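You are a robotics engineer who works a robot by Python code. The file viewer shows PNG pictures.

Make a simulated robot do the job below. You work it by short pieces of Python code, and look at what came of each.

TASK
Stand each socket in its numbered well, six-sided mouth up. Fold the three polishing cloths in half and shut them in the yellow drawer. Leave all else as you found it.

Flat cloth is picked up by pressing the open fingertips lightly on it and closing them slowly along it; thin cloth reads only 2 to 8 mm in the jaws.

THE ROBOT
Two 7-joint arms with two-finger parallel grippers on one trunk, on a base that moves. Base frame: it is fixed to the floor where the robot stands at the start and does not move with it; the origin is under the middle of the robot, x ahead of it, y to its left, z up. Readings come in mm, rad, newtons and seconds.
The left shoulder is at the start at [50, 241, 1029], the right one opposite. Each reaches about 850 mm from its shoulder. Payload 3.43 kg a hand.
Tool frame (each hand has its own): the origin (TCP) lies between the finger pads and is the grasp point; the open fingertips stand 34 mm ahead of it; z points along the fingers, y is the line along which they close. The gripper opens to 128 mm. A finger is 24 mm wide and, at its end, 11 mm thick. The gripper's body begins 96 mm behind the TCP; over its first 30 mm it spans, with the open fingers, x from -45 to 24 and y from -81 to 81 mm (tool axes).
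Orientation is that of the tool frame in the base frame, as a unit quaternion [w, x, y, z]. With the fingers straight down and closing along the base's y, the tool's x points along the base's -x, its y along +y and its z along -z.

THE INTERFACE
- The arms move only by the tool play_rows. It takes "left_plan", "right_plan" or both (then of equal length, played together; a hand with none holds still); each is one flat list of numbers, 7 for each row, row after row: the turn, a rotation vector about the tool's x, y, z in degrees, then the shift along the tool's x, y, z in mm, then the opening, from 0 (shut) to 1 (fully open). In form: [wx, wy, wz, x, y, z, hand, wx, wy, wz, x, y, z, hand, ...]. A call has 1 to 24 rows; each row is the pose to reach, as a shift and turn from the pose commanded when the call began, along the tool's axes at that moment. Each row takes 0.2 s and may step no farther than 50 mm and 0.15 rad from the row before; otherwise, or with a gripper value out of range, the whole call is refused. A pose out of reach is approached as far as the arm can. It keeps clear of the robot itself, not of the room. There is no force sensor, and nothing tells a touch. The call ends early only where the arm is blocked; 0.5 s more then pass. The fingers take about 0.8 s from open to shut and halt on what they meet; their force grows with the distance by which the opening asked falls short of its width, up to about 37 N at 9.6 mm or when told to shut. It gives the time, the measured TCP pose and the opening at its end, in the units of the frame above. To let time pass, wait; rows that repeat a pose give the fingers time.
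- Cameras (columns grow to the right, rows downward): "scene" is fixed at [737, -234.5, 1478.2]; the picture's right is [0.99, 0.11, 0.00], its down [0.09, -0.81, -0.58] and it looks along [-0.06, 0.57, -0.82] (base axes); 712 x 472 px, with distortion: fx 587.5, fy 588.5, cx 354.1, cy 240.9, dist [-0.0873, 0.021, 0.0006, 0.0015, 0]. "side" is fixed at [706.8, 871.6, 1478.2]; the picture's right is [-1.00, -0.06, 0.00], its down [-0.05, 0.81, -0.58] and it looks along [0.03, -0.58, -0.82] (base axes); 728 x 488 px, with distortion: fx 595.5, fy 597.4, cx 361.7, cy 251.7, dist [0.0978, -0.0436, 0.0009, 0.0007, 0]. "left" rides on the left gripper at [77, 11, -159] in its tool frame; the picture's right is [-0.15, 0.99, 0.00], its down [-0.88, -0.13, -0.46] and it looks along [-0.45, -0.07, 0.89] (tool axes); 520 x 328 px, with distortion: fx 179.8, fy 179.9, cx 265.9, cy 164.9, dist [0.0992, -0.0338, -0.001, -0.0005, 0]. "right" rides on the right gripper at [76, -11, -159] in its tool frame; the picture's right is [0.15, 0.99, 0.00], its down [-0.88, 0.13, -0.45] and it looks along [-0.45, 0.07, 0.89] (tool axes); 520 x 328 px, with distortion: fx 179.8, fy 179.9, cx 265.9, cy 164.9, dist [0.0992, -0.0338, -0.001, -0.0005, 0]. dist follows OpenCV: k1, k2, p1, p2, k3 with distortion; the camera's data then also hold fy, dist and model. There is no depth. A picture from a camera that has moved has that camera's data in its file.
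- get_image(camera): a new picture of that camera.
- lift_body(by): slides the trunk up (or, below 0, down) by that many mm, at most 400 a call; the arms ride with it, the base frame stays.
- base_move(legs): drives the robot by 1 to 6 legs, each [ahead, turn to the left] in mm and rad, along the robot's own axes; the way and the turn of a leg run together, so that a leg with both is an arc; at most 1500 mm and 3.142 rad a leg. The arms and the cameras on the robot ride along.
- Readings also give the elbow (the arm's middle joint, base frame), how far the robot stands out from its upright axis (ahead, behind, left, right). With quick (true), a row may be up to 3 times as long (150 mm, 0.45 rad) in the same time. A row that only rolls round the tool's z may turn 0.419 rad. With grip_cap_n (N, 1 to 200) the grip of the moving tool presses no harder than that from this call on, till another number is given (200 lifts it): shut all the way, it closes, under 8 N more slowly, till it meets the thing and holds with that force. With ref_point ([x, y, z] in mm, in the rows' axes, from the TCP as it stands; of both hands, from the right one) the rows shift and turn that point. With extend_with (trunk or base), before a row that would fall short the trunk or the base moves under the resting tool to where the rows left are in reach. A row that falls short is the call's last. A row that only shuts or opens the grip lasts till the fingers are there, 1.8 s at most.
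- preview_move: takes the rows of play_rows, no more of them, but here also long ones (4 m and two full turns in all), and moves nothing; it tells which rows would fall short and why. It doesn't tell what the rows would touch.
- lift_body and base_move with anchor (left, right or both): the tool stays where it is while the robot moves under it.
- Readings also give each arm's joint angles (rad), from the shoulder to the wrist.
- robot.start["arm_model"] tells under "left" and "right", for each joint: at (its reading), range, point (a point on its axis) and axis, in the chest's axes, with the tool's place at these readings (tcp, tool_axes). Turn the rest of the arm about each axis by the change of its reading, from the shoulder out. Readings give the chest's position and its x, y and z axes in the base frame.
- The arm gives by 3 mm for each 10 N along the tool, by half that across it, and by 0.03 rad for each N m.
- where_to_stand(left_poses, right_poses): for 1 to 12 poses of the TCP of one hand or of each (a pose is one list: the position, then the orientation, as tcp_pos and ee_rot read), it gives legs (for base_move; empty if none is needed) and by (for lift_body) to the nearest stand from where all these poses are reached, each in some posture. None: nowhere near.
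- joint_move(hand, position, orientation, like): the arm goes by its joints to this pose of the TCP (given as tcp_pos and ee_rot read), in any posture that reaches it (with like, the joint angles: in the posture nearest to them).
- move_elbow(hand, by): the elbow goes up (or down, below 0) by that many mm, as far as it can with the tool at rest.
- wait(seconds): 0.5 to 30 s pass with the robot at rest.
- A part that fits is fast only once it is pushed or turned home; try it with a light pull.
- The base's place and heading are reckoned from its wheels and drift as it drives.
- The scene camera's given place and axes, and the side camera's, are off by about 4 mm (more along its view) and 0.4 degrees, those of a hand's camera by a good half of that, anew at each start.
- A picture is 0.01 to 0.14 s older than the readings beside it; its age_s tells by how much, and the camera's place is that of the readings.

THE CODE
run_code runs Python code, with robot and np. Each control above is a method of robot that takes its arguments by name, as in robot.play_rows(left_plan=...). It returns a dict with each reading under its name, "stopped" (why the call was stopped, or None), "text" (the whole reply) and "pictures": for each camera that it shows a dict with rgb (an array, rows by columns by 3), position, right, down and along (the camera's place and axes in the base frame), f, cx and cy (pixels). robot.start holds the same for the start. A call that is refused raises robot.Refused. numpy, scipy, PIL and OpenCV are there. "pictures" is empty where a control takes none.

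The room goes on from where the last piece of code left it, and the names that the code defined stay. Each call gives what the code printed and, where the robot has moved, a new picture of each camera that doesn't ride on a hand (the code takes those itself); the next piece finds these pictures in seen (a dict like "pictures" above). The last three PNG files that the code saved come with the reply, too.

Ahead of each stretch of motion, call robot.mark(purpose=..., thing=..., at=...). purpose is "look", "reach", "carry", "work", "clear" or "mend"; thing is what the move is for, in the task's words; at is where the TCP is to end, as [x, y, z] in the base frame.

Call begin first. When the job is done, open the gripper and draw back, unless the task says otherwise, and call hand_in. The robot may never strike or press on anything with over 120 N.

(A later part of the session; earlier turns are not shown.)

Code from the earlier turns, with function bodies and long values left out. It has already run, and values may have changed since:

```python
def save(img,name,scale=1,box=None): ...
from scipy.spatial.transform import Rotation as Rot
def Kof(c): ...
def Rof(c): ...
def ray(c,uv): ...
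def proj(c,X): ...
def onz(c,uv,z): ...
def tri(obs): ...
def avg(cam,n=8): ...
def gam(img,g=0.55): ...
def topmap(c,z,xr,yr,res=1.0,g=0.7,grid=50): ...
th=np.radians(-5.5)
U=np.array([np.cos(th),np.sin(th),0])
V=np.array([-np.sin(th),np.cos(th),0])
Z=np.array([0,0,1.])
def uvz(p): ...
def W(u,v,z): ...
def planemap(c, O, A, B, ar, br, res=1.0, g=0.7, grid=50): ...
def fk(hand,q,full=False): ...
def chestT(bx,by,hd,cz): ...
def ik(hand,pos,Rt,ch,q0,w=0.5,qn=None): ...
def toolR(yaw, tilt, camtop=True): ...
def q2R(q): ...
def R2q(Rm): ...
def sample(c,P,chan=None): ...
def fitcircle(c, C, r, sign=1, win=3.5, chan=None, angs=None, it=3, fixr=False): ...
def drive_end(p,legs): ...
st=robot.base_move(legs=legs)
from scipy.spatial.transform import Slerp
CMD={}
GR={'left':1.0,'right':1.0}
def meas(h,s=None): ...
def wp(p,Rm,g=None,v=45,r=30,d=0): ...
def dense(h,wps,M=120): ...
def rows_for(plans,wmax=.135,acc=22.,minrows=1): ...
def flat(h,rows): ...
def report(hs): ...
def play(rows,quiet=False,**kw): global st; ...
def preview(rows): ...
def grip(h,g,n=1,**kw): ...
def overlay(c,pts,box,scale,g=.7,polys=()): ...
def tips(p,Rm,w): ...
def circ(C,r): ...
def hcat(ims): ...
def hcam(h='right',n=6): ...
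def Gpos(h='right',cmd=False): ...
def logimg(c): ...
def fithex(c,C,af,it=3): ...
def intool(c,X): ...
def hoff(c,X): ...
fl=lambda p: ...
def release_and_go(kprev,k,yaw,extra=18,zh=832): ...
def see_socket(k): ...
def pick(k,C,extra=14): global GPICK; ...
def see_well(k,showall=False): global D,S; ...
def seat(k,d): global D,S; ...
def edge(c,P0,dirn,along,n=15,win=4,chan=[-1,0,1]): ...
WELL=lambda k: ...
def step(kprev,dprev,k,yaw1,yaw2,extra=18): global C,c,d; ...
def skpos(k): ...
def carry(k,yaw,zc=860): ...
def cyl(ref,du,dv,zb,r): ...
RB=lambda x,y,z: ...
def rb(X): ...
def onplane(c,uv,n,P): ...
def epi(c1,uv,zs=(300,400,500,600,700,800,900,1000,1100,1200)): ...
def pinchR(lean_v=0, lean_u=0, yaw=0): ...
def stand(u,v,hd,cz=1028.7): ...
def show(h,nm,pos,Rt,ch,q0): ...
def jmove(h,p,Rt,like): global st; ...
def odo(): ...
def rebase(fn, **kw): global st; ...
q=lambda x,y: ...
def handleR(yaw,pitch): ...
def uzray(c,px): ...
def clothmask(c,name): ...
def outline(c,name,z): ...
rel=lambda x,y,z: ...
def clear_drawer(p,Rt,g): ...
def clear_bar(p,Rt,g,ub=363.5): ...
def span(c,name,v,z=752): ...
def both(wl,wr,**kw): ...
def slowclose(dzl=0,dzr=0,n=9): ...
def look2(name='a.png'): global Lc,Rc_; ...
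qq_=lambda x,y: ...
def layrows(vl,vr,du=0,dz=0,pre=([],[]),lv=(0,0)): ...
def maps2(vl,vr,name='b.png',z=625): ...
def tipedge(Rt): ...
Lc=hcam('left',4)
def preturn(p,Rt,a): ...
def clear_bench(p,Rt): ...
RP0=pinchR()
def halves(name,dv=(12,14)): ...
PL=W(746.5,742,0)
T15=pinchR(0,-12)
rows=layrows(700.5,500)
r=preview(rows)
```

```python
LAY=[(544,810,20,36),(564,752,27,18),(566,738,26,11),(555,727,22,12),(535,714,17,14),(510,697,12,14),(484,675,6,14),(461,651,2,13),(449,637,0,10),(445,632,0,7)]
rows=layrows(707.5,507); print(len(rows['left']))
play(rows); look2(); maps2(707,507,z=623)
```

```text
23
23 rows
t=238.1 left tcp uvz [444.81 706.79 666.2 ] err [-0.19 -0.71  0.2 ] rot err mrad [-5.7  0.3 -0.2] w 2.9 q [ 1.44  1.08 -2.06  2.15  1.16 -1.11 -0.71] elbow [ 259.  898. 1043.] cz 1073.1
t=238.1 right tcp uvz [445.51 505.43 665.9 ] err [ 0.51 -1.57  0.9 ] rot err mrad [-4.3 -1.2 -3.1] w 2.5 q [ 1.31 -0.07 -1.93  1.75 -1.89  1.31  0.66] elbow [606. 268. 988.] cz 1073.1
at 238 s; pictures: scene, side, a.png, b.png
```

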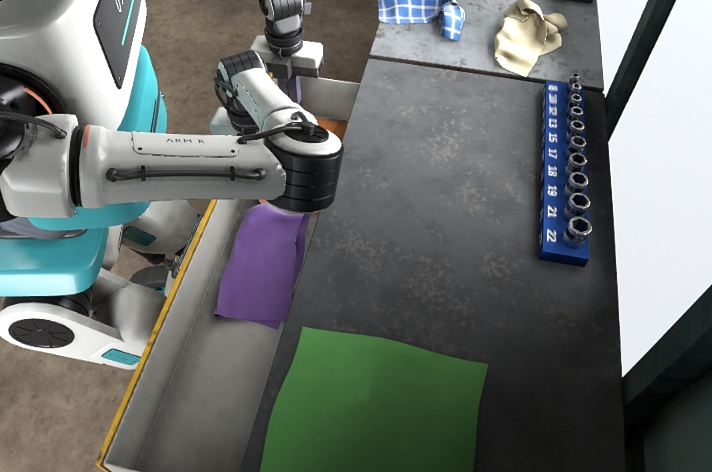

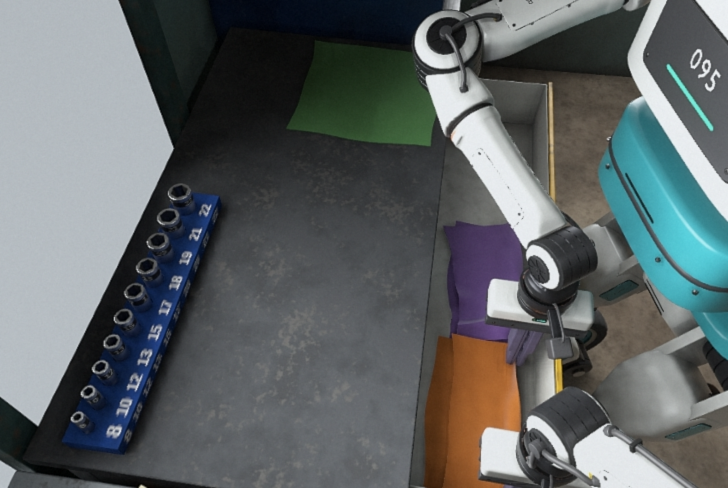

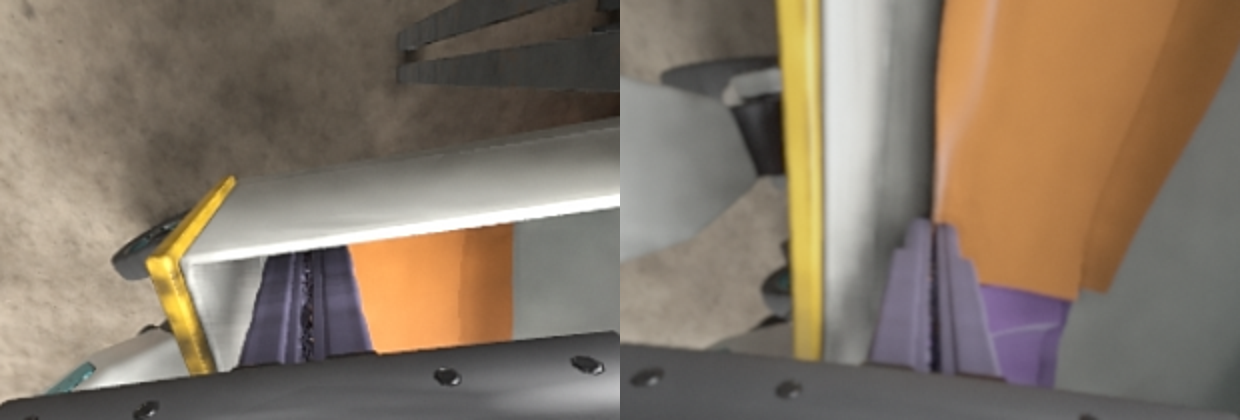

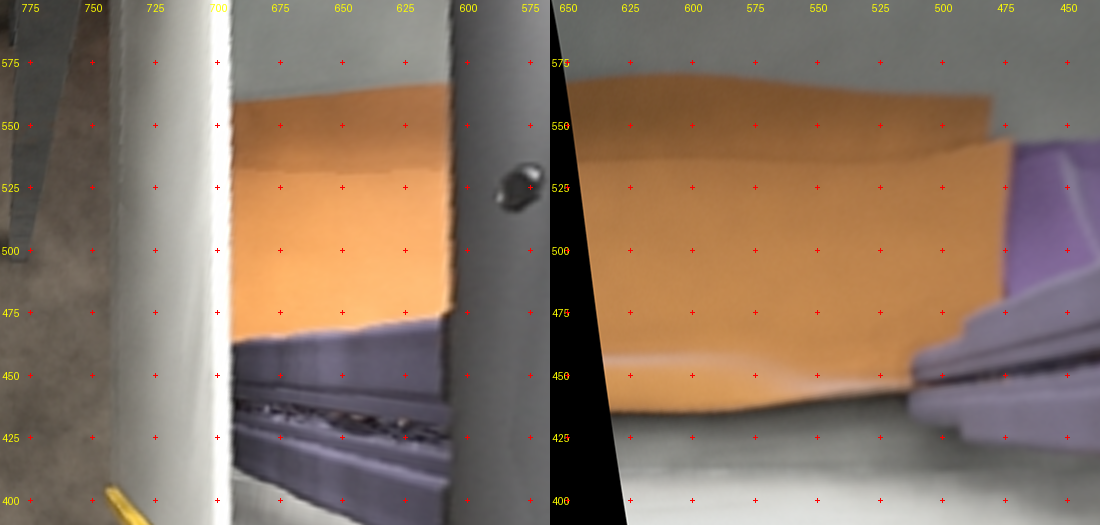

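```python
robot.mark(purpose='mend',thing='orange polishing cloth',at=fl(W(452,607,666)))
LAY=[(475,680,3,22),(512,722,8,16),(520,727,10,10),(540,725,12,9),(556,721,14,7)]
rows=layrows(707.5,507); r=preview(rows)
if 'fall short' not in r['text']:
    play(rows); look2(); D=avg('side',4)
    overlay(D,[],(400,300,540,488),5,g=.9).save('b.png')
```

```text
13 rows: every row is in reach
13 rows
t=241.1 left tcp uvz [547.59 706.64 754.  ] err [-0.18 -0.86  0.01] rot err mrad [-2.3  0.3 -1.2] w 2.9 q [ 1.59  1.04 -1.92  2.12  1.21 -1.11 -0.72] elbow [ 273.  896. 1071.] cz 1073.8
t=241.1 right tcp uvz [549.22 506.07 753.7 ] err [ 1.45 -0.93  0.71] rot err mrad [-3.8 -1.  -1.4] w 2.5 q [ 1.54  0.   -1.84  1.8  -1.87  1.45  0.59] elbow [ 627.  250. 1060.] cz 1073.8
at 241 s; pictures: scene, side, a.png, b.png
```

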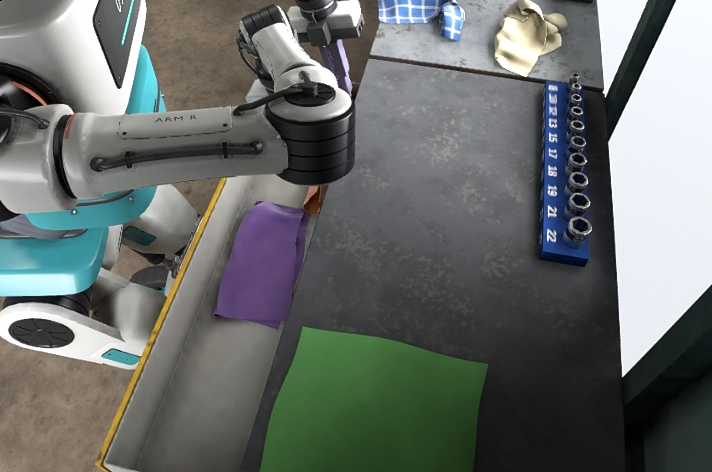

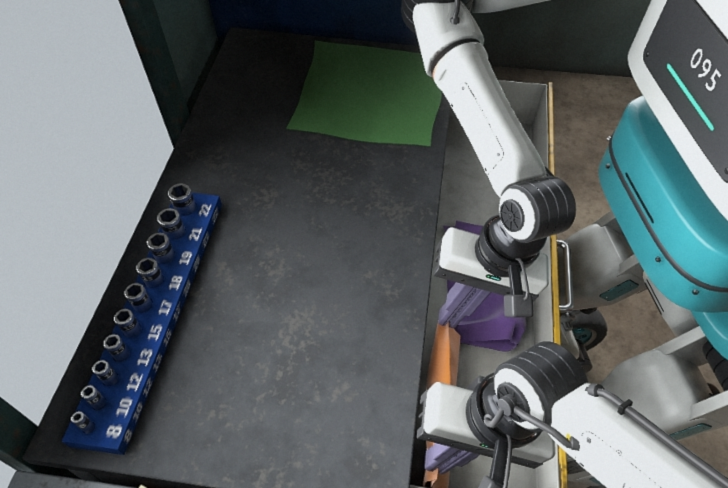

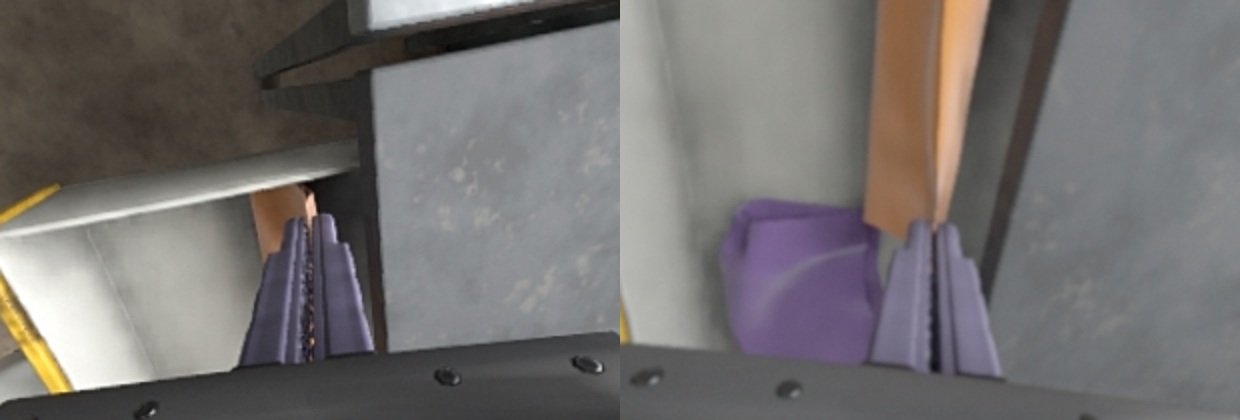

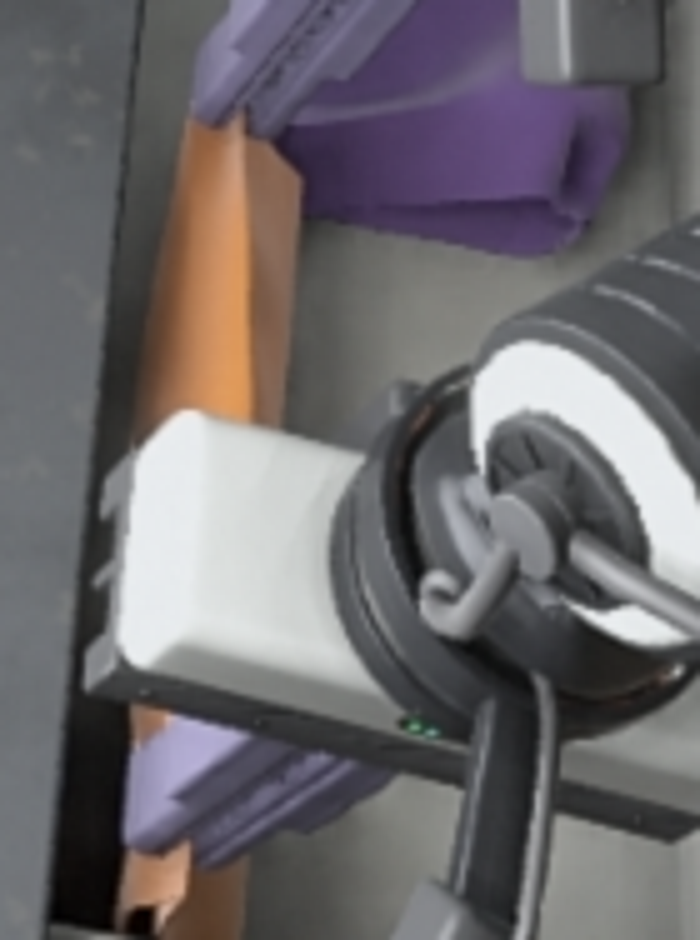

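```python
for h in ('left','right'):
    print(h, uvz(meas(h)[0]) if isinstance(meas(h),tuple) else meas(h), GR[h])
look2()
```

```text
left [547.59 706.64 754.  ] 0.0
right [549.22 506.07 753.7 ] 0.0
at 241 s; pictures: a.png
```

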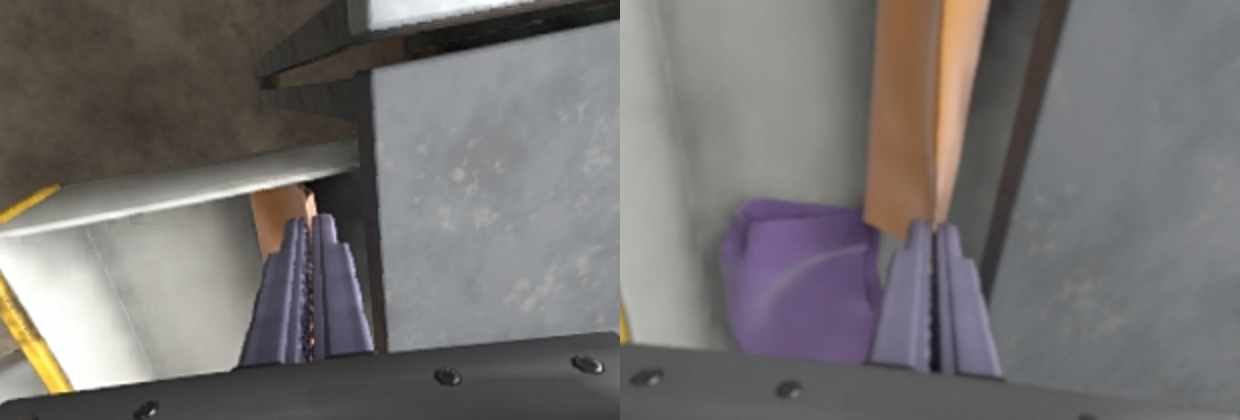

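```python
S_=avg('scene',4); D_=avg('side',4)
for c in (S_,D_):
    print(proj(c,np.array([W(556,707,721),W(556,507,721),W(535,490,621),W(535,730,621)])).round(0))
Lc=hcam('left',6); Rc_=hcam('right',6)
hcat([overlay(Lc,[],(200,90,320,210),6,g=.9),overlay(Rc_,[],(200,40,320,200),5,g=.7)]).save('a.png')
```

```text
[[343.  90.]
 [319. 165.]
 [308. 207.]
 [336. 119.]]
[[442. 465.]
 [452. 322.]
 [459. 345.]
 [449. 508.]]
at 241 s; pictures: a.png
```

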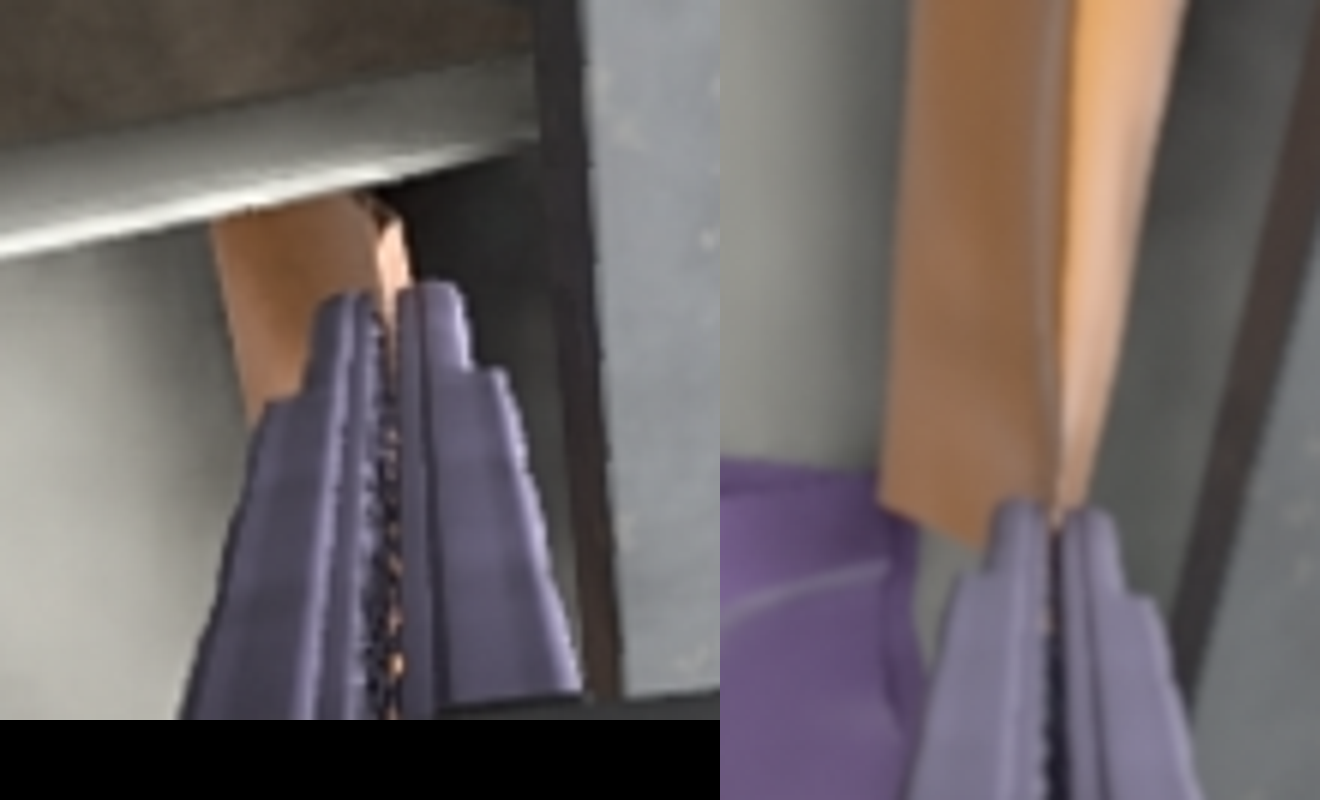

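```python
hcat([overlay(S_,[],(260,60,380,240),5,g=.7),overlay(D_,[],(400,280,540,488),4,g=.7)]).save('a.png')
c=Rc_
px=np.array([[200+(880-720)/5,40+495/5],[200+(910-720)/5,40+0/5],[200+(1185-720)/5,40]])
for z in (621,630,640,650): print(z,uvz(onz(c,px,z)).round(0).tolist())
```

```text
621 [[529.0, 479.0, 621.0], [530.0, 611.0, 621.0], [603.0, 623.0, 621.0]]
630 [[528.0, 482.0, 630.0], [529.0, 610.0, 630.0], [600.0, 622.0, 630.0]]
640 [[527.0, 486.0, 640.0], [528.0, 609.0, 640.0], [596.0, 620.0, 640.0]]
650 [[526.0, 490.0, 650.0], [527.0, 608.0, 650.0], [592.0, 619.0, 650.0]]
at 241 s; pictures: a.png
```

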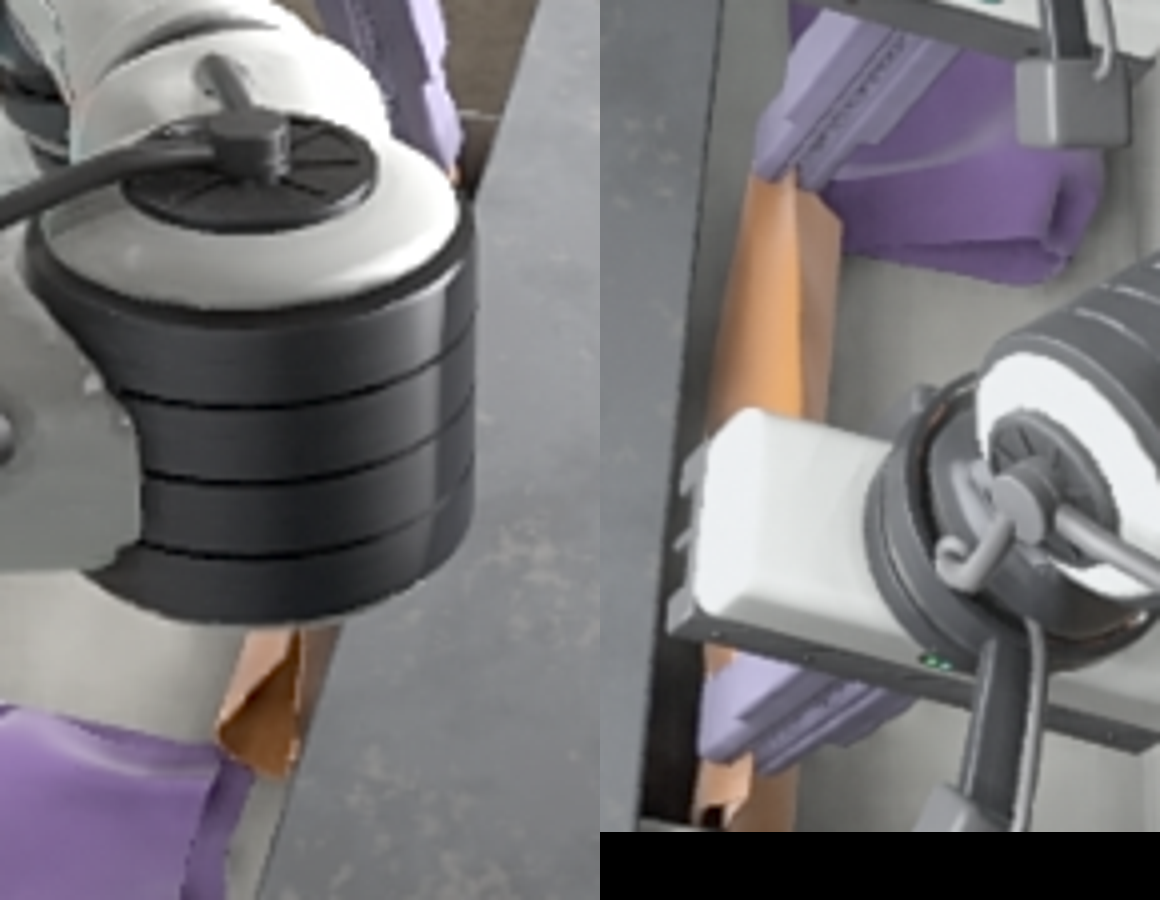

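```python
im=planemap(S_,W(0,482,0),U,Z,(490,620),(750,600),.2,g=.7,grid=10); im.save('a.png')
print(LAY)
```

```text
[(475, 680, 3, 22), (512, 722, 8, 16), (520, 727, 10, 10), (540, 725, 12, 9), (556, 721, 14, 7)]
at 241 s; pictures: a.png
```

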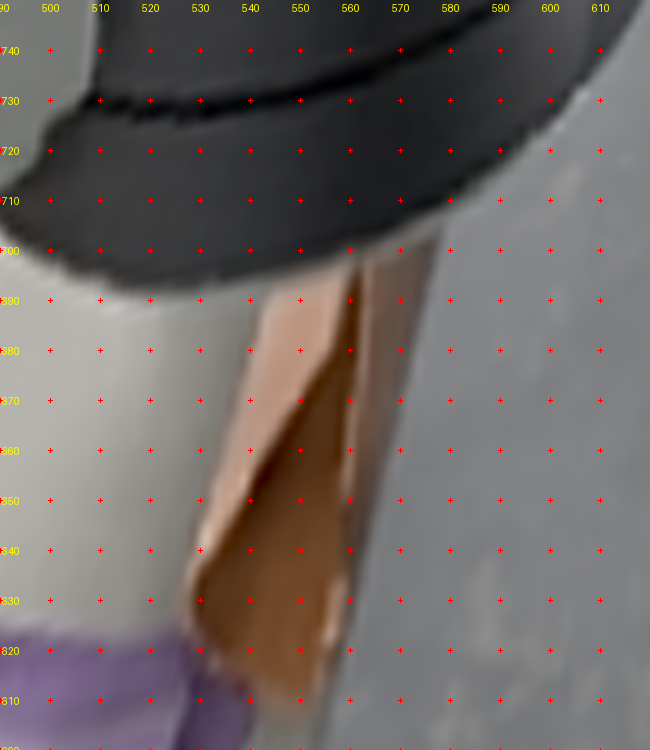

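```python
LAY=[(555,710,14,7),(546,703,13,9),(520,690,10,11),(495,671,7,12),(476,650,4,12),(465,637,3,9),(461,634,2,7)]
rows=layrows(707.5,507)
robot.mark(purpose='work',thing='orange polishing cloth',at=rows['left'][-1][0].tolist())
play(rows)
look2(); maps2(707,507)
S_=avg('scene',4); D_=avg('side',4)
hcat([overlay(S_,[],(240,60,380,260),4,g=.7),overlay(D_,[],(400,280,560,488),4,g=.7)]).save('c.png')
```

```text
13 rows
t=244.5 left tcp uvz [459.67 705.81 668.1 ] err [-0.15 -1.69  0.12] rot err mrad [ 0.1 -3.3 -0.2] w 2.9 q [ 1.46  1.06 -2.06  2.13  1.14 -1.09 -0.69] elbow [ 265.  897. 1044.] cz 1072.2
t=244.5 right tcp uvz [461.08 505.42 667.5 ] err [ 1.27 -1.58  0.52] rot err mrad [-1.2 -1.8 -1.6] w 2.5 q [ 1.32 -0.06 -1.92  1.75 -1.91  1.32  0.65] elbow [608. 265. 990.] cz 1072.2
at 245 s; pictures: scene, side, a.png, b.png, c.png
```

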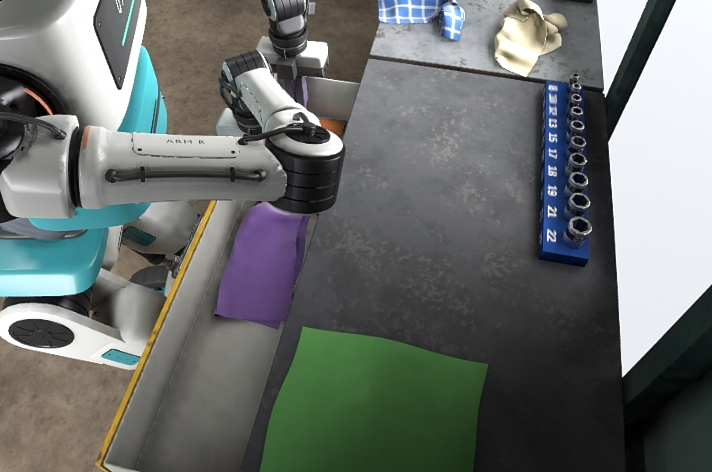

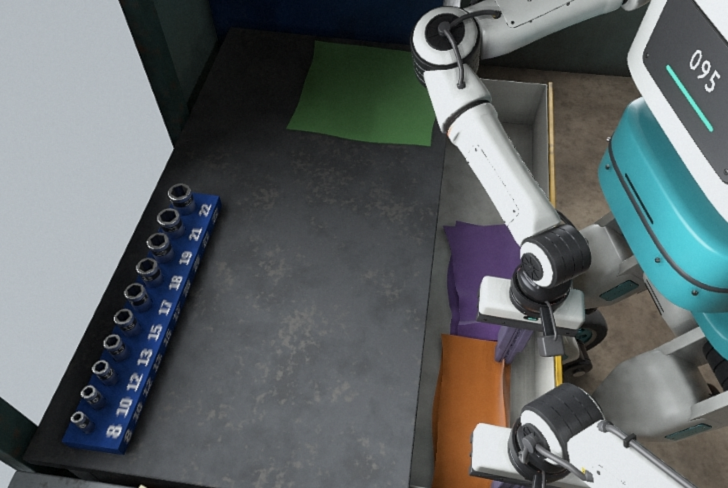

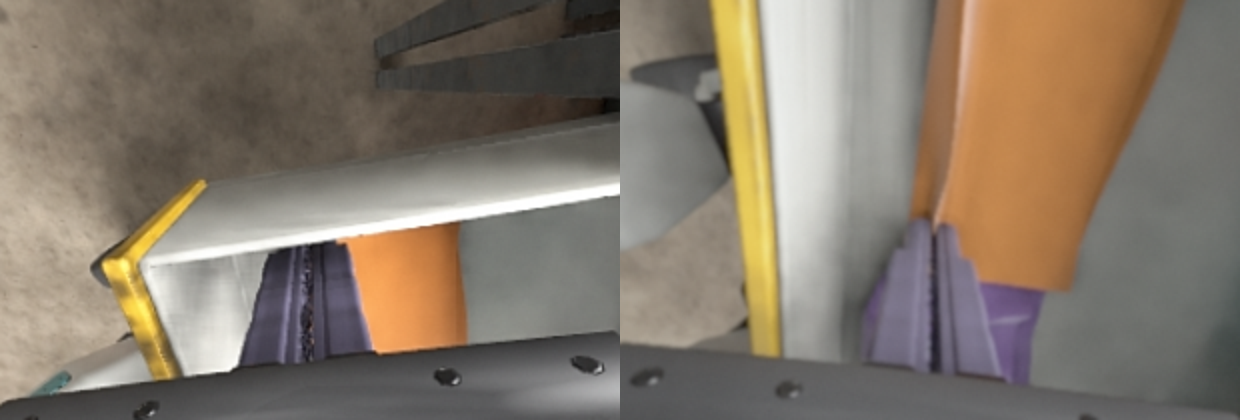

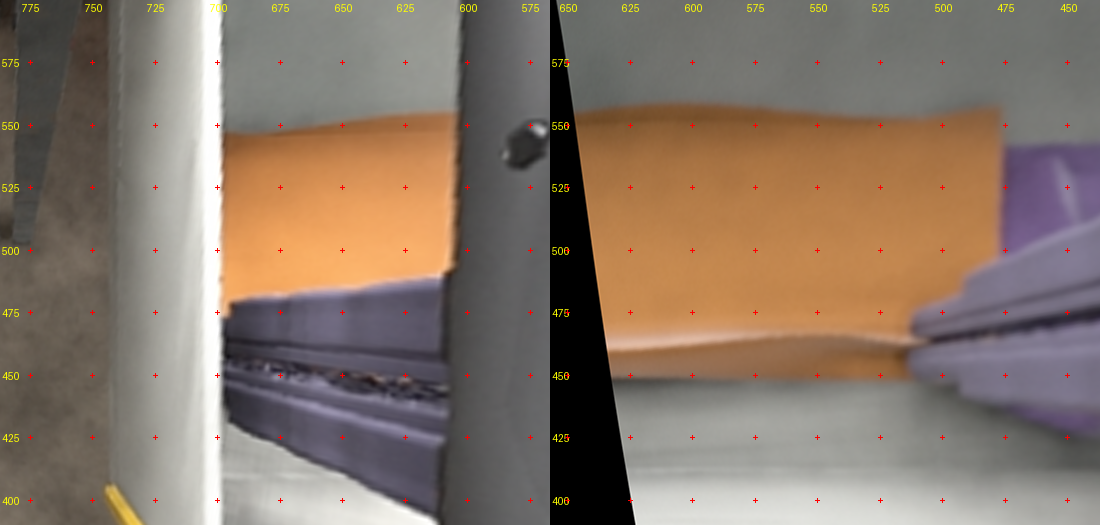

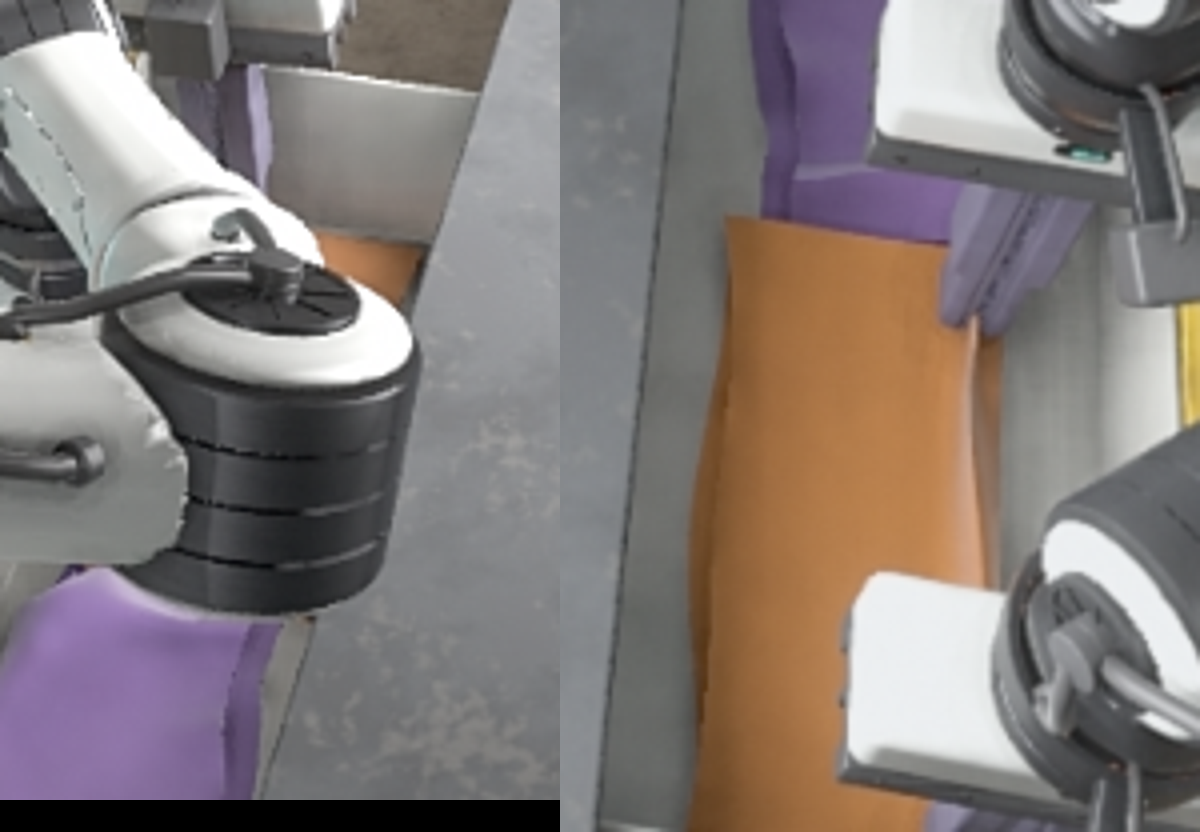

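```python
hcat([planemap(S_,W(0,0,752),V,U,(260,-120),(920,560),.7,g=.7,grid=25),planemap(D_,W(0,0,752),V,U,(260,-120),(920,560),.7,g=.6,grid=25)]).save('a.png')
```

```text
at 245 s; pictures: a.png
```

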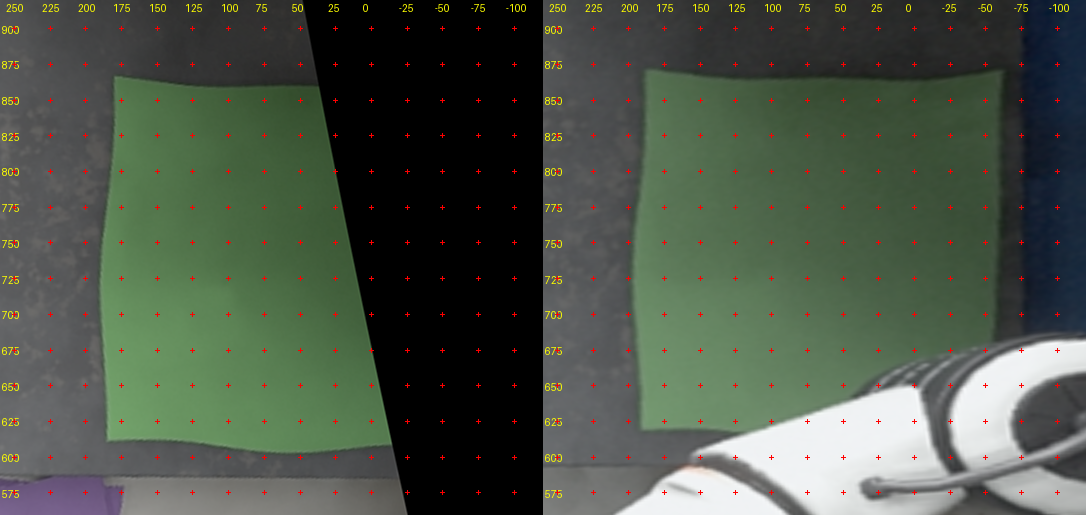

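```python
print('wall foot',uvz(onz(D_,np.array([[540.,66],[620,76]]),0)).round())
print('chest foot',uvz(onz(D_,np.array([[232.,29],[400,44]]),751)).round())
print({k:v for k,v in st.items() if k not in('pictures','text')})
qL=[1.46,1.06,-2.06,2.13,1.14,-1.09,-0.69]; qR=[1.32,-0.06,-1.92,1.75,-1.91,1.32,0.65]
for hd in (-12,-17,-22):
    ch=stand(216,352,hd,1072); print('heading',hd)
    for h,q,vp,vd in (('left',qL,165,200),('right',qR,-25,10)):
        for nm,u,v,z,lv,t in (('pinch',737,vp,751,6,0),('lift',700,vp+15,892,6,0),('over',542,vd,885,3,12),('low',564,vd,752,0,27),('end',447,vd,633,0,0)):
            R_=pinchR(lv,-t); q=show(h,nm,W(u,v,z)-34*R_[:,2],R_,ch,q)
```

```text
wall foot [[  245. -1062.     0.]
 [  -45. -1042.     0.]]
chest foot [[1040.  -69.  751.]
 [ 704.  -76.  751.]]
{'stopped': None, 'clock': 244.5, 'left_tcp_pos': [525.2, 658.5, 668.1], 'left_ee_rot': [0.014, 0.74, 0.672, 0.013], 'left_width': 2.9, 'left_joint angles': [1.456, 1.063, -2.065, 2.135, 1.141, -1.089, -0.686], 'left_elbow': [350.0, 867.0, 1044.0], 'right_tcp_pos': [507.4, 458.9, 667.5], 'right_ee_rot': [0.014, 0.741, 0.672, 0.012], 'right_width': 2.5, 'right_joint angles': [1.325, -0.059, -1.922, 1.752, -1.913, 1.321, 0.651], 'right_elbow': [631.0, 205.0, 990.0], "left joints allow a turn about the tool's z of": [2.443, -3.84], "right joints allow a turn about the tool's z of": [2.967, -3.665], 'trunk travel left (down, up)': [-245.0, 156.0], 'robot x, y, heading': [247.7, 329.8, 0.212], 'stands out': [410.0, 280.0, 570.0, 300.0], 'chest position': [248.6, 329.7, 1072.2], 'chest axes': [[0.9769, 0.2137, 0.0001], [-0.2137, 0.9769, 0.0], [-0.0001, 0.0, 1.0]]}
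heading -12
left pinch [ 1.5  -0.11 -1.65  0.84  1.61 -1.38 -0.41] 0.0 elbow [ 602.  460. 1049.] wrist(chest) [543. -47. -52.]
left lift [ 1.74 -0.01 -1.53  1.1   1.73 -1.58 -0.24] 0.0 elbow [ 609.  493. 1124.] wrist(chest) [503. -40.  89.]
left over [ 1.84 -0.01 -1.54  1.81  1.63 -1.58  0.46] 0.0 elbow [ 602.  492. 1155.] wrist(chest) [293. -79.  77.]
left low [ 1.68 -0.19 -1.89  1.82  1.21 -1.51  0.71] 0.0 elbow [ 592.  438. 1098.] wrist(chest) [ 252. -102.  -79.]
left end [ 1.35 -0.17 -1.95  1.69  1.3  -1.26  0.58] 0.0 elbow [588. 448. 999.] wrist(chest) [ 258. -101. -169.]
right pinch [ 1.55  0.54 -1.73  1.14 -1.61  1.46 -1.17] 0.0 elbow [ 455.  -91. 1064.] wrist(chest) [ 582. -233.  -52.]
right lift [ 1.8   0.63 -1.65  1.35 -1.5   1.72 -1.07] 0.0 elbow [ 430. -111. 1129.] wrist(chest) [ 543. -226.   89.]
right over [ 1.84  1.18 -1.58  2.27 -1.53  1.6  -0.69] 0.0 elbow [ 284. -195. 1108.] wrist(chest) [ 332. -265.   77.]
right low [ 1.48  1.34 -1.81  2.4  -2.24  1.09 -0.55] 0.0 elbow [ 241. -204. 1059.] wrist(chest) [ 292. -288.  -79.]
right end [ 1.32  1.22 -1.96  2.24 -2.06  1.15 -0.64] 0.0 elbow [ 272. -197. 1033.] wrist(chest) [ 297. -287. -169.]
heading -17
left pinch [ 1.52  0.05 -1.67  1.02  1.61 -1.36 -0.31] 0.0 elbow [ 629.  472. 1054.] wrist(chest) [545.   1. -52.]
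left lift [ 1.75  0.13 -1.55  1.24  1.74 -1.57 -0.16] 0.0 elbow [ 632.  499. 1128.] wrist(chest) [505.   4.  89.]
left over [ 1.87  0.07 -1.57  1.88  1.65 -1.57  0.53] 0.0 elbow [ 619.  483. 1162.] wrist(chest) [298. -53.  77.]
left low [ 1.7  -0.13 -1.92  1.88  1.24 -1.51  0.79] 0.0 elbow [ 607.  424. 1106.] wrist(chest) [260. -79. -79.]
left end [ 1.38 -0.1  -1.97  1.76  1.3  -1.24  0.67] 0.0 elbow [ 606.  434. 1005.] wrist(chest) [ 265.  -78. -169.]
right pinch [ 1.54  0.37 -1.71  0.99 -1.61  1.47 -1.24] 0.0 elbow [ 448.  -70. 1060.] wrist(chest) [ 600. -181.  -52.]
right lift [ 1.78  0.48 -1.63  1.23 -1.51  1.71 -1.13] 0.0 elbow [ 423.  -95. 1129.] wrist(chest) [ 560. -178.   89.]
right over [ 1.8   1.05 -1.55  2.2  -1.54  1.58 -0.71] 0.0 elbow [ 278. -190. 1112.] wrist(chest) [ 354. -235.   77.]
right low [ 1.44  1.2  -1.75  2.33 -2.21  1.1  -0.58] 0.0 elbow [ 235. -200. 1051.] wrist(chest) [ 316. -261.  -79.]
right end [ 1.29  1.1  -1.89  2.17 -2.02  1.19 -0.68] 0.0 elbow [ 260. -193. 1022.] wrist(chest) [ 321. -260. -169.]
heading -22
left pinch [ 1.54  0.2  -1.69  1.16  1.61 -1.34 -0.22] 0.0 elbow [ 653.  479. 1059.] wrist(chest) [543.  48. -52.]
left lift [ 1.77  0.27 -1.58  1.36  1.76 -1.55 -0.09] 0.0 elbow [ 653.  504. 1132.] wrist(chest) [503.  48.  89.]
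left over [ 1.89  0.16 -1.59  1.95  1.67 -1.56  0.59] 0.0 elbow [ 636.  474. 1169.] wrist(chest) [302. -27.  77.]
left low [ 1.72 -0.06 -1.94  1.95  1.25 -1.52  0.86] 0.0 elbow [ 623.  409. 1110.] wrist(chest) [266. -56. -79.]
left end [ 1.39 -0.03 -1.99  1.82  1.28 -1.23  0.75] 0.0 elbow [ 624.  419. 1009.] wrist(chest) [ 271.  -54. -169.]
right pinch [ 1.52  0.19 -1.69  0.8  -1.62  1.47 -1.34] 0.0 elbow [ 442.  -43. 1055.] wrist(chest) [ 614. -128.  -52.]
right lift [ 1.76  0.32 -1.61  1.08 -1.52  1.71 -1.2 ] 0.0 elbow [ 416.  -75. 1127.] wrist(chest) [ 574. -128.   89.]
right over [ 1.77  0.92 -1.53  2.12 -1.55  1.57 -0.75] 0.0 elbow [ 270. -182. 1113.] wrist(chest) [ 373. -203.   77.]
right low [ 1.41  1.07 -1.69  2.25 -2.18  1.12 -0.63] 0.0 elbow [ 227. -195. 1043.] wrist(chest) [ 337. -233.  -79.]
right end [ 1.27  0.98 -1.84  2.1  -1.99  1.23 -0.73] 0.0 elbow [ 246. -186. 1011.] wrist(chest) [ 342. -231. -169.]
at 245 s; pictures: none, as the robot has not moved
```

```python
rows={}
for h in ('left','right'):
    p,R_=CMD[h]; rows[h]=[(p+Z*dz+U*du,R_,g) for dz,du,g in ((2,0,.10),(4,1,.19),(6,2,.19),(12,2,.2))]
CM0=dict(CMD); G0=dict(GR)
for h in rows: CMD[h]=rows[h][-1][:2]; GR[h]=.2
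r2=both([wp(W(466,704,690),pinchR(0,-2),g=.25,v=30,d=34),wp(W(490,690,785),pinchR(1,-2),g=.3,v=45,d=34)],[wp(W(466,505,690),pinchR(0,-2),g=.25,v=30,d=34),wp(W(495,495,785),pinchR(1,-2),g=.3,v=45,d=34)])
CMD.update(CM0); GR.update(G0)
for h in rows: rows[h]+=r2[h]
robot.mark(purpose='clear',thing='orange polishing cloth',at=rows['left'][-1][0].tolist())
play(rows)
look2(); maps2(690,520)
S_=avg('scene',4); D_=avg('side',4)
hcat([overlay(S_,[],(240,60,380,260),4,g=.7),overlay(D_,[],(400,280,560,488),4,g=.7)]).save('c.png')
```

```text
10 rows
t=247.3 left tcp uvz [488.7  690.22 819.6 ] err [-0.12 -0.38  0.63] rot err mrad [-0.7  0.1  0. ] w 38.2 q [ 1.77  1.07 -1.86  2.22  1.57 -1.39 -0.75] elbow [ 263.  897. 1100.] cz 1071.8
t=247.3 right tcp uvz [495.14 494.94 820.  ] err [ 1.33 -0.66  1.03] rot err mrad [ 0.7 -1.4 -1.3] w 37.4 q [ 1.59  0.05 -1.64  1.88 -1.59  1.53  0.58] elbow [ 632.  237. 1078.] cz 1071.8
at 247 s; pictures: scene, side, a.png, b.png, c.png
```

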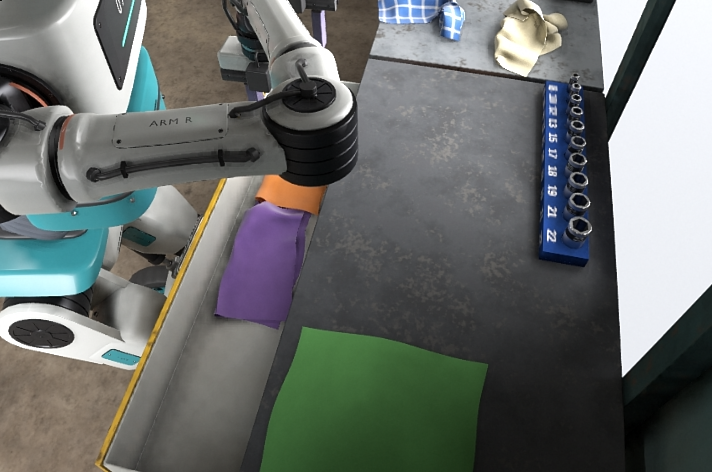

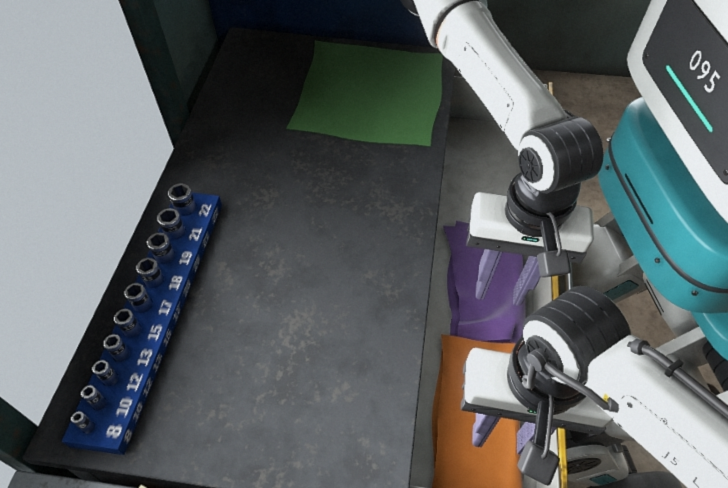

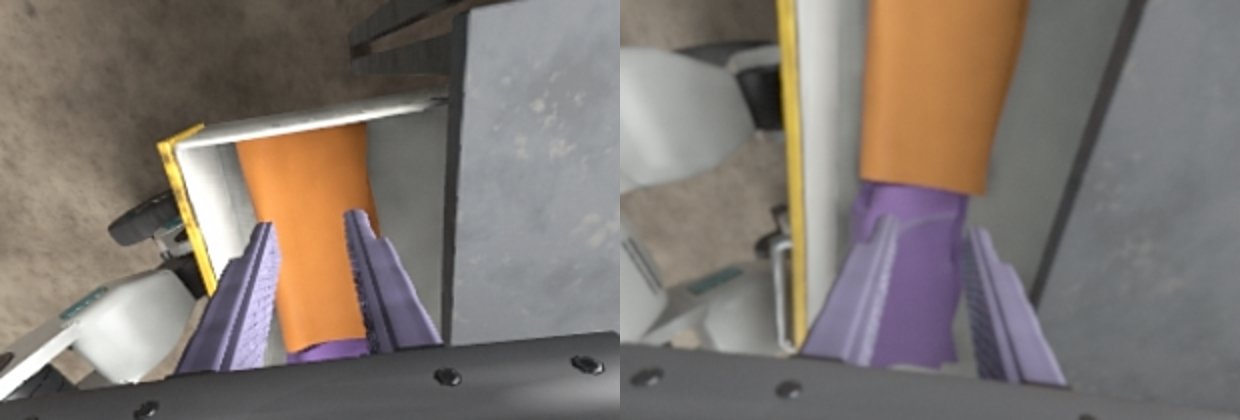

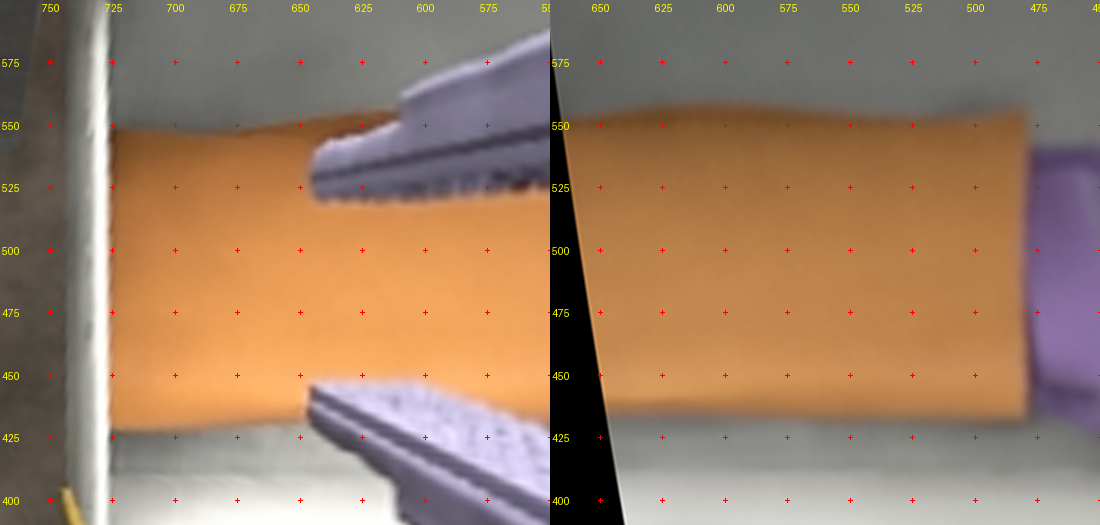

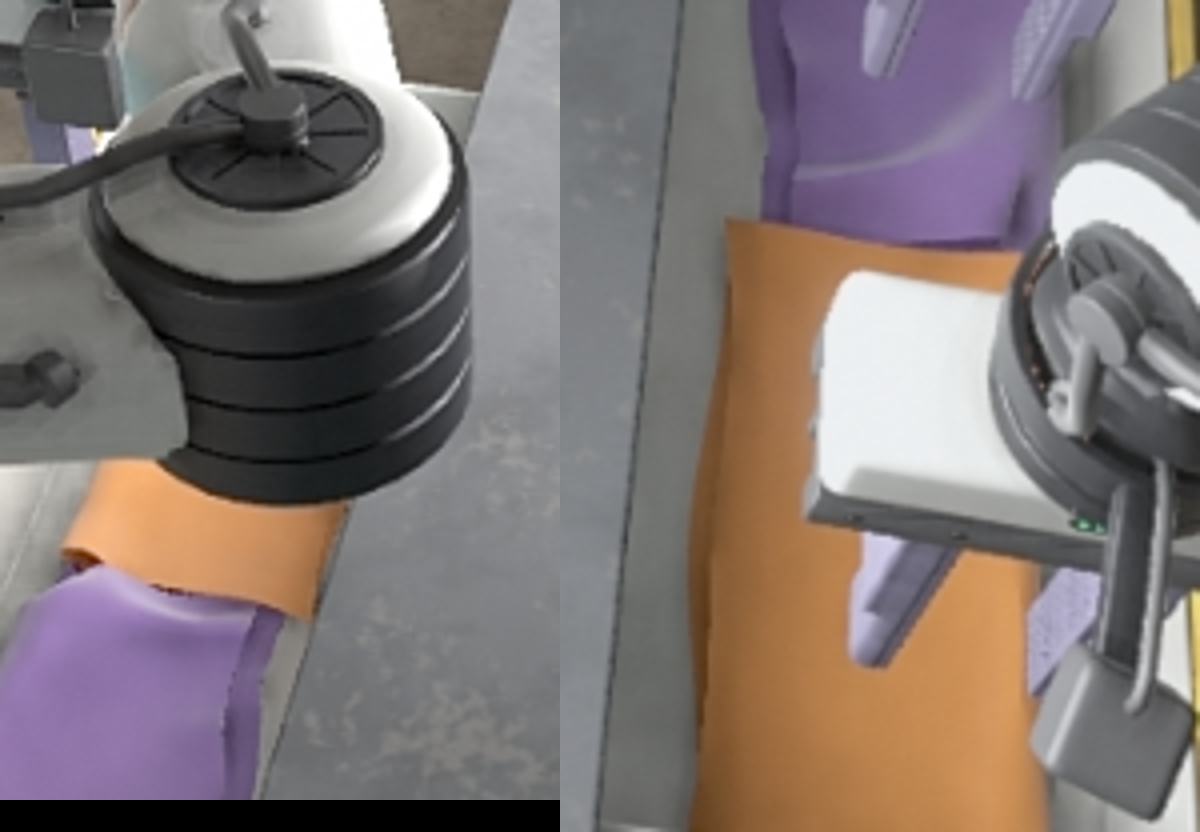

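```python
o=odo(); a=np.radians(-14)-(o[2]-th); print(np.degrees(a))
Rh=pinchR(6,0)
tl=preturn(W(733,188,818)-34*Rh[:,2],Rh,a); tr=preturn(W(733,-2,818)-34*Rh[:,2],Rh,a)
print(uvz(tl[0]),uvz(tr[0]))
def midwp(h,t,f,dz):
    p0,R0=CMD[h]; p=p0+(t[0]-p0)*f; p[2]=t[0][2]+dz
    return wp(p,Slerp([0,1],Rot.from_matrix([R0,t[1]]))([f]).as_matrix()[0],g=.35,v=48,r=60)
rows=both([midwp('left',tl,.3,2),wp(tl[0],tl[1],g=.39,v=48)],[midwp('right',tr,.3,2),wp(tr[0],tr[1],g=.39,v=48)])
preview(rows)
print([round(np.linalg.norm(a_[0]-b_[0])) for a_,b_ in zip(rows['left'],rows['right'])])
```

```text
-31.839262191487514
[739.83 488.51 851.81] [840.06 327.1  851.81]
10 rows: every row is in reach
[194, 191, 188, 186, 186, 186, 186, 188, 189, 190]
at 247 s; pictures: scene, side
```

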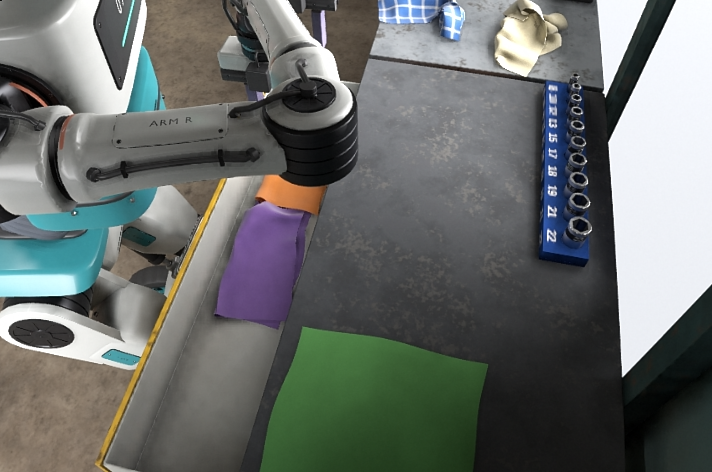

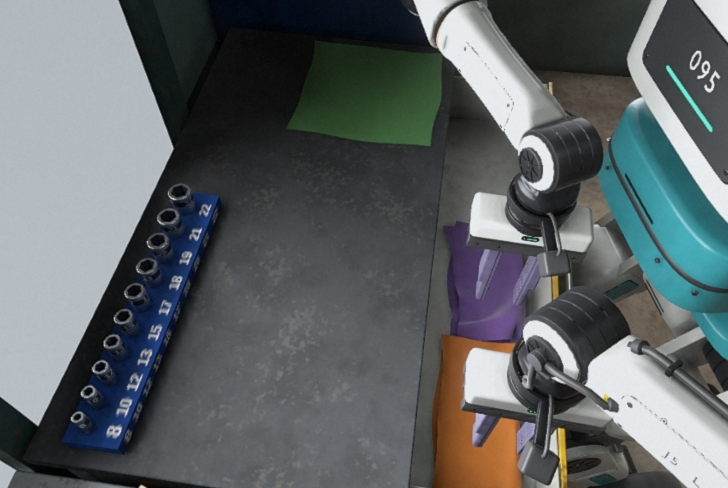

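```python
robot.mark(purpose='reach',thing='green polishing cloth',at=(W(733,188,818)-34*Rh[:,2]).tolist())
play(rows)
el=uvz(preturn(np.array(st['right_elbow'],float),np.eye(3),-a)[0]); print('right elbow after the turn',el.round())
if el[0]<500 or el[2]>1040:
    rebase(robot.base_move,legs=[[0,float(a)]])
    look2()
    hcat([planemap(Lc,W(0,0,752),V,U,(260,-120),(920,560),.7,g=.7,grid=25),planemap(Rc_,W(0,0,752),V,U,(260,-120),(920,560),.7,g=.6,grid=25)]).save('b.png')
```

```text
10 rows
t=250.1 left tcp uvz [739.83 488.06 852.9 ] err [-0.   -0.45  1.09] rot err mrad [ 0.1 -6.  -0.7] w 50.0 q [ 1.68  0.05 -1.72  1.08  1.77 -1.4  -0.31] elbow [ 485.  688. 1106.] cz 1074.1
t=250.1 right tcp uvz [841.71 326.18 854.  ] err [ 1.65 -0.92  2.19] rot err mrad [-9.2  2.2  3.1] w 52.6 q [ 1.64  0.46 -1.64  1.14 -1.6   1.61 -1.15] elbow [ 646.  110. 1091.] cz 1074.1
right elbow after the turn [ 454.  -80. 1091.]
stopped None base uv [216.04 352.23] heading -14.1
t=252.2 left tcp uvz [732.82 190.41 853.  ] err [-0.03 -0.32  1.19] rot err mrad [-3.2 -5.  -0.9] w 50.0 q [ 1.68  0.05 -1.72  1.08  1.77 -1.4  -0.31] elbow [ 621.  495. 1106.] cz 1074.1
t=252.2 right tcp uvz [733.44  -0.71 853.8 ] err [ 0.97 -1.45  1.99] rot err mrad [-1.3  4.8 -1.5] w 49.7 q [ 1.64  0.47 -1.64  1.14 -1.6   1.61 -1.14] elbow [ 453.  -82. 1091.] cz 1074.1
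at 252 s; pictures: scene, side, a.png, b.png
```

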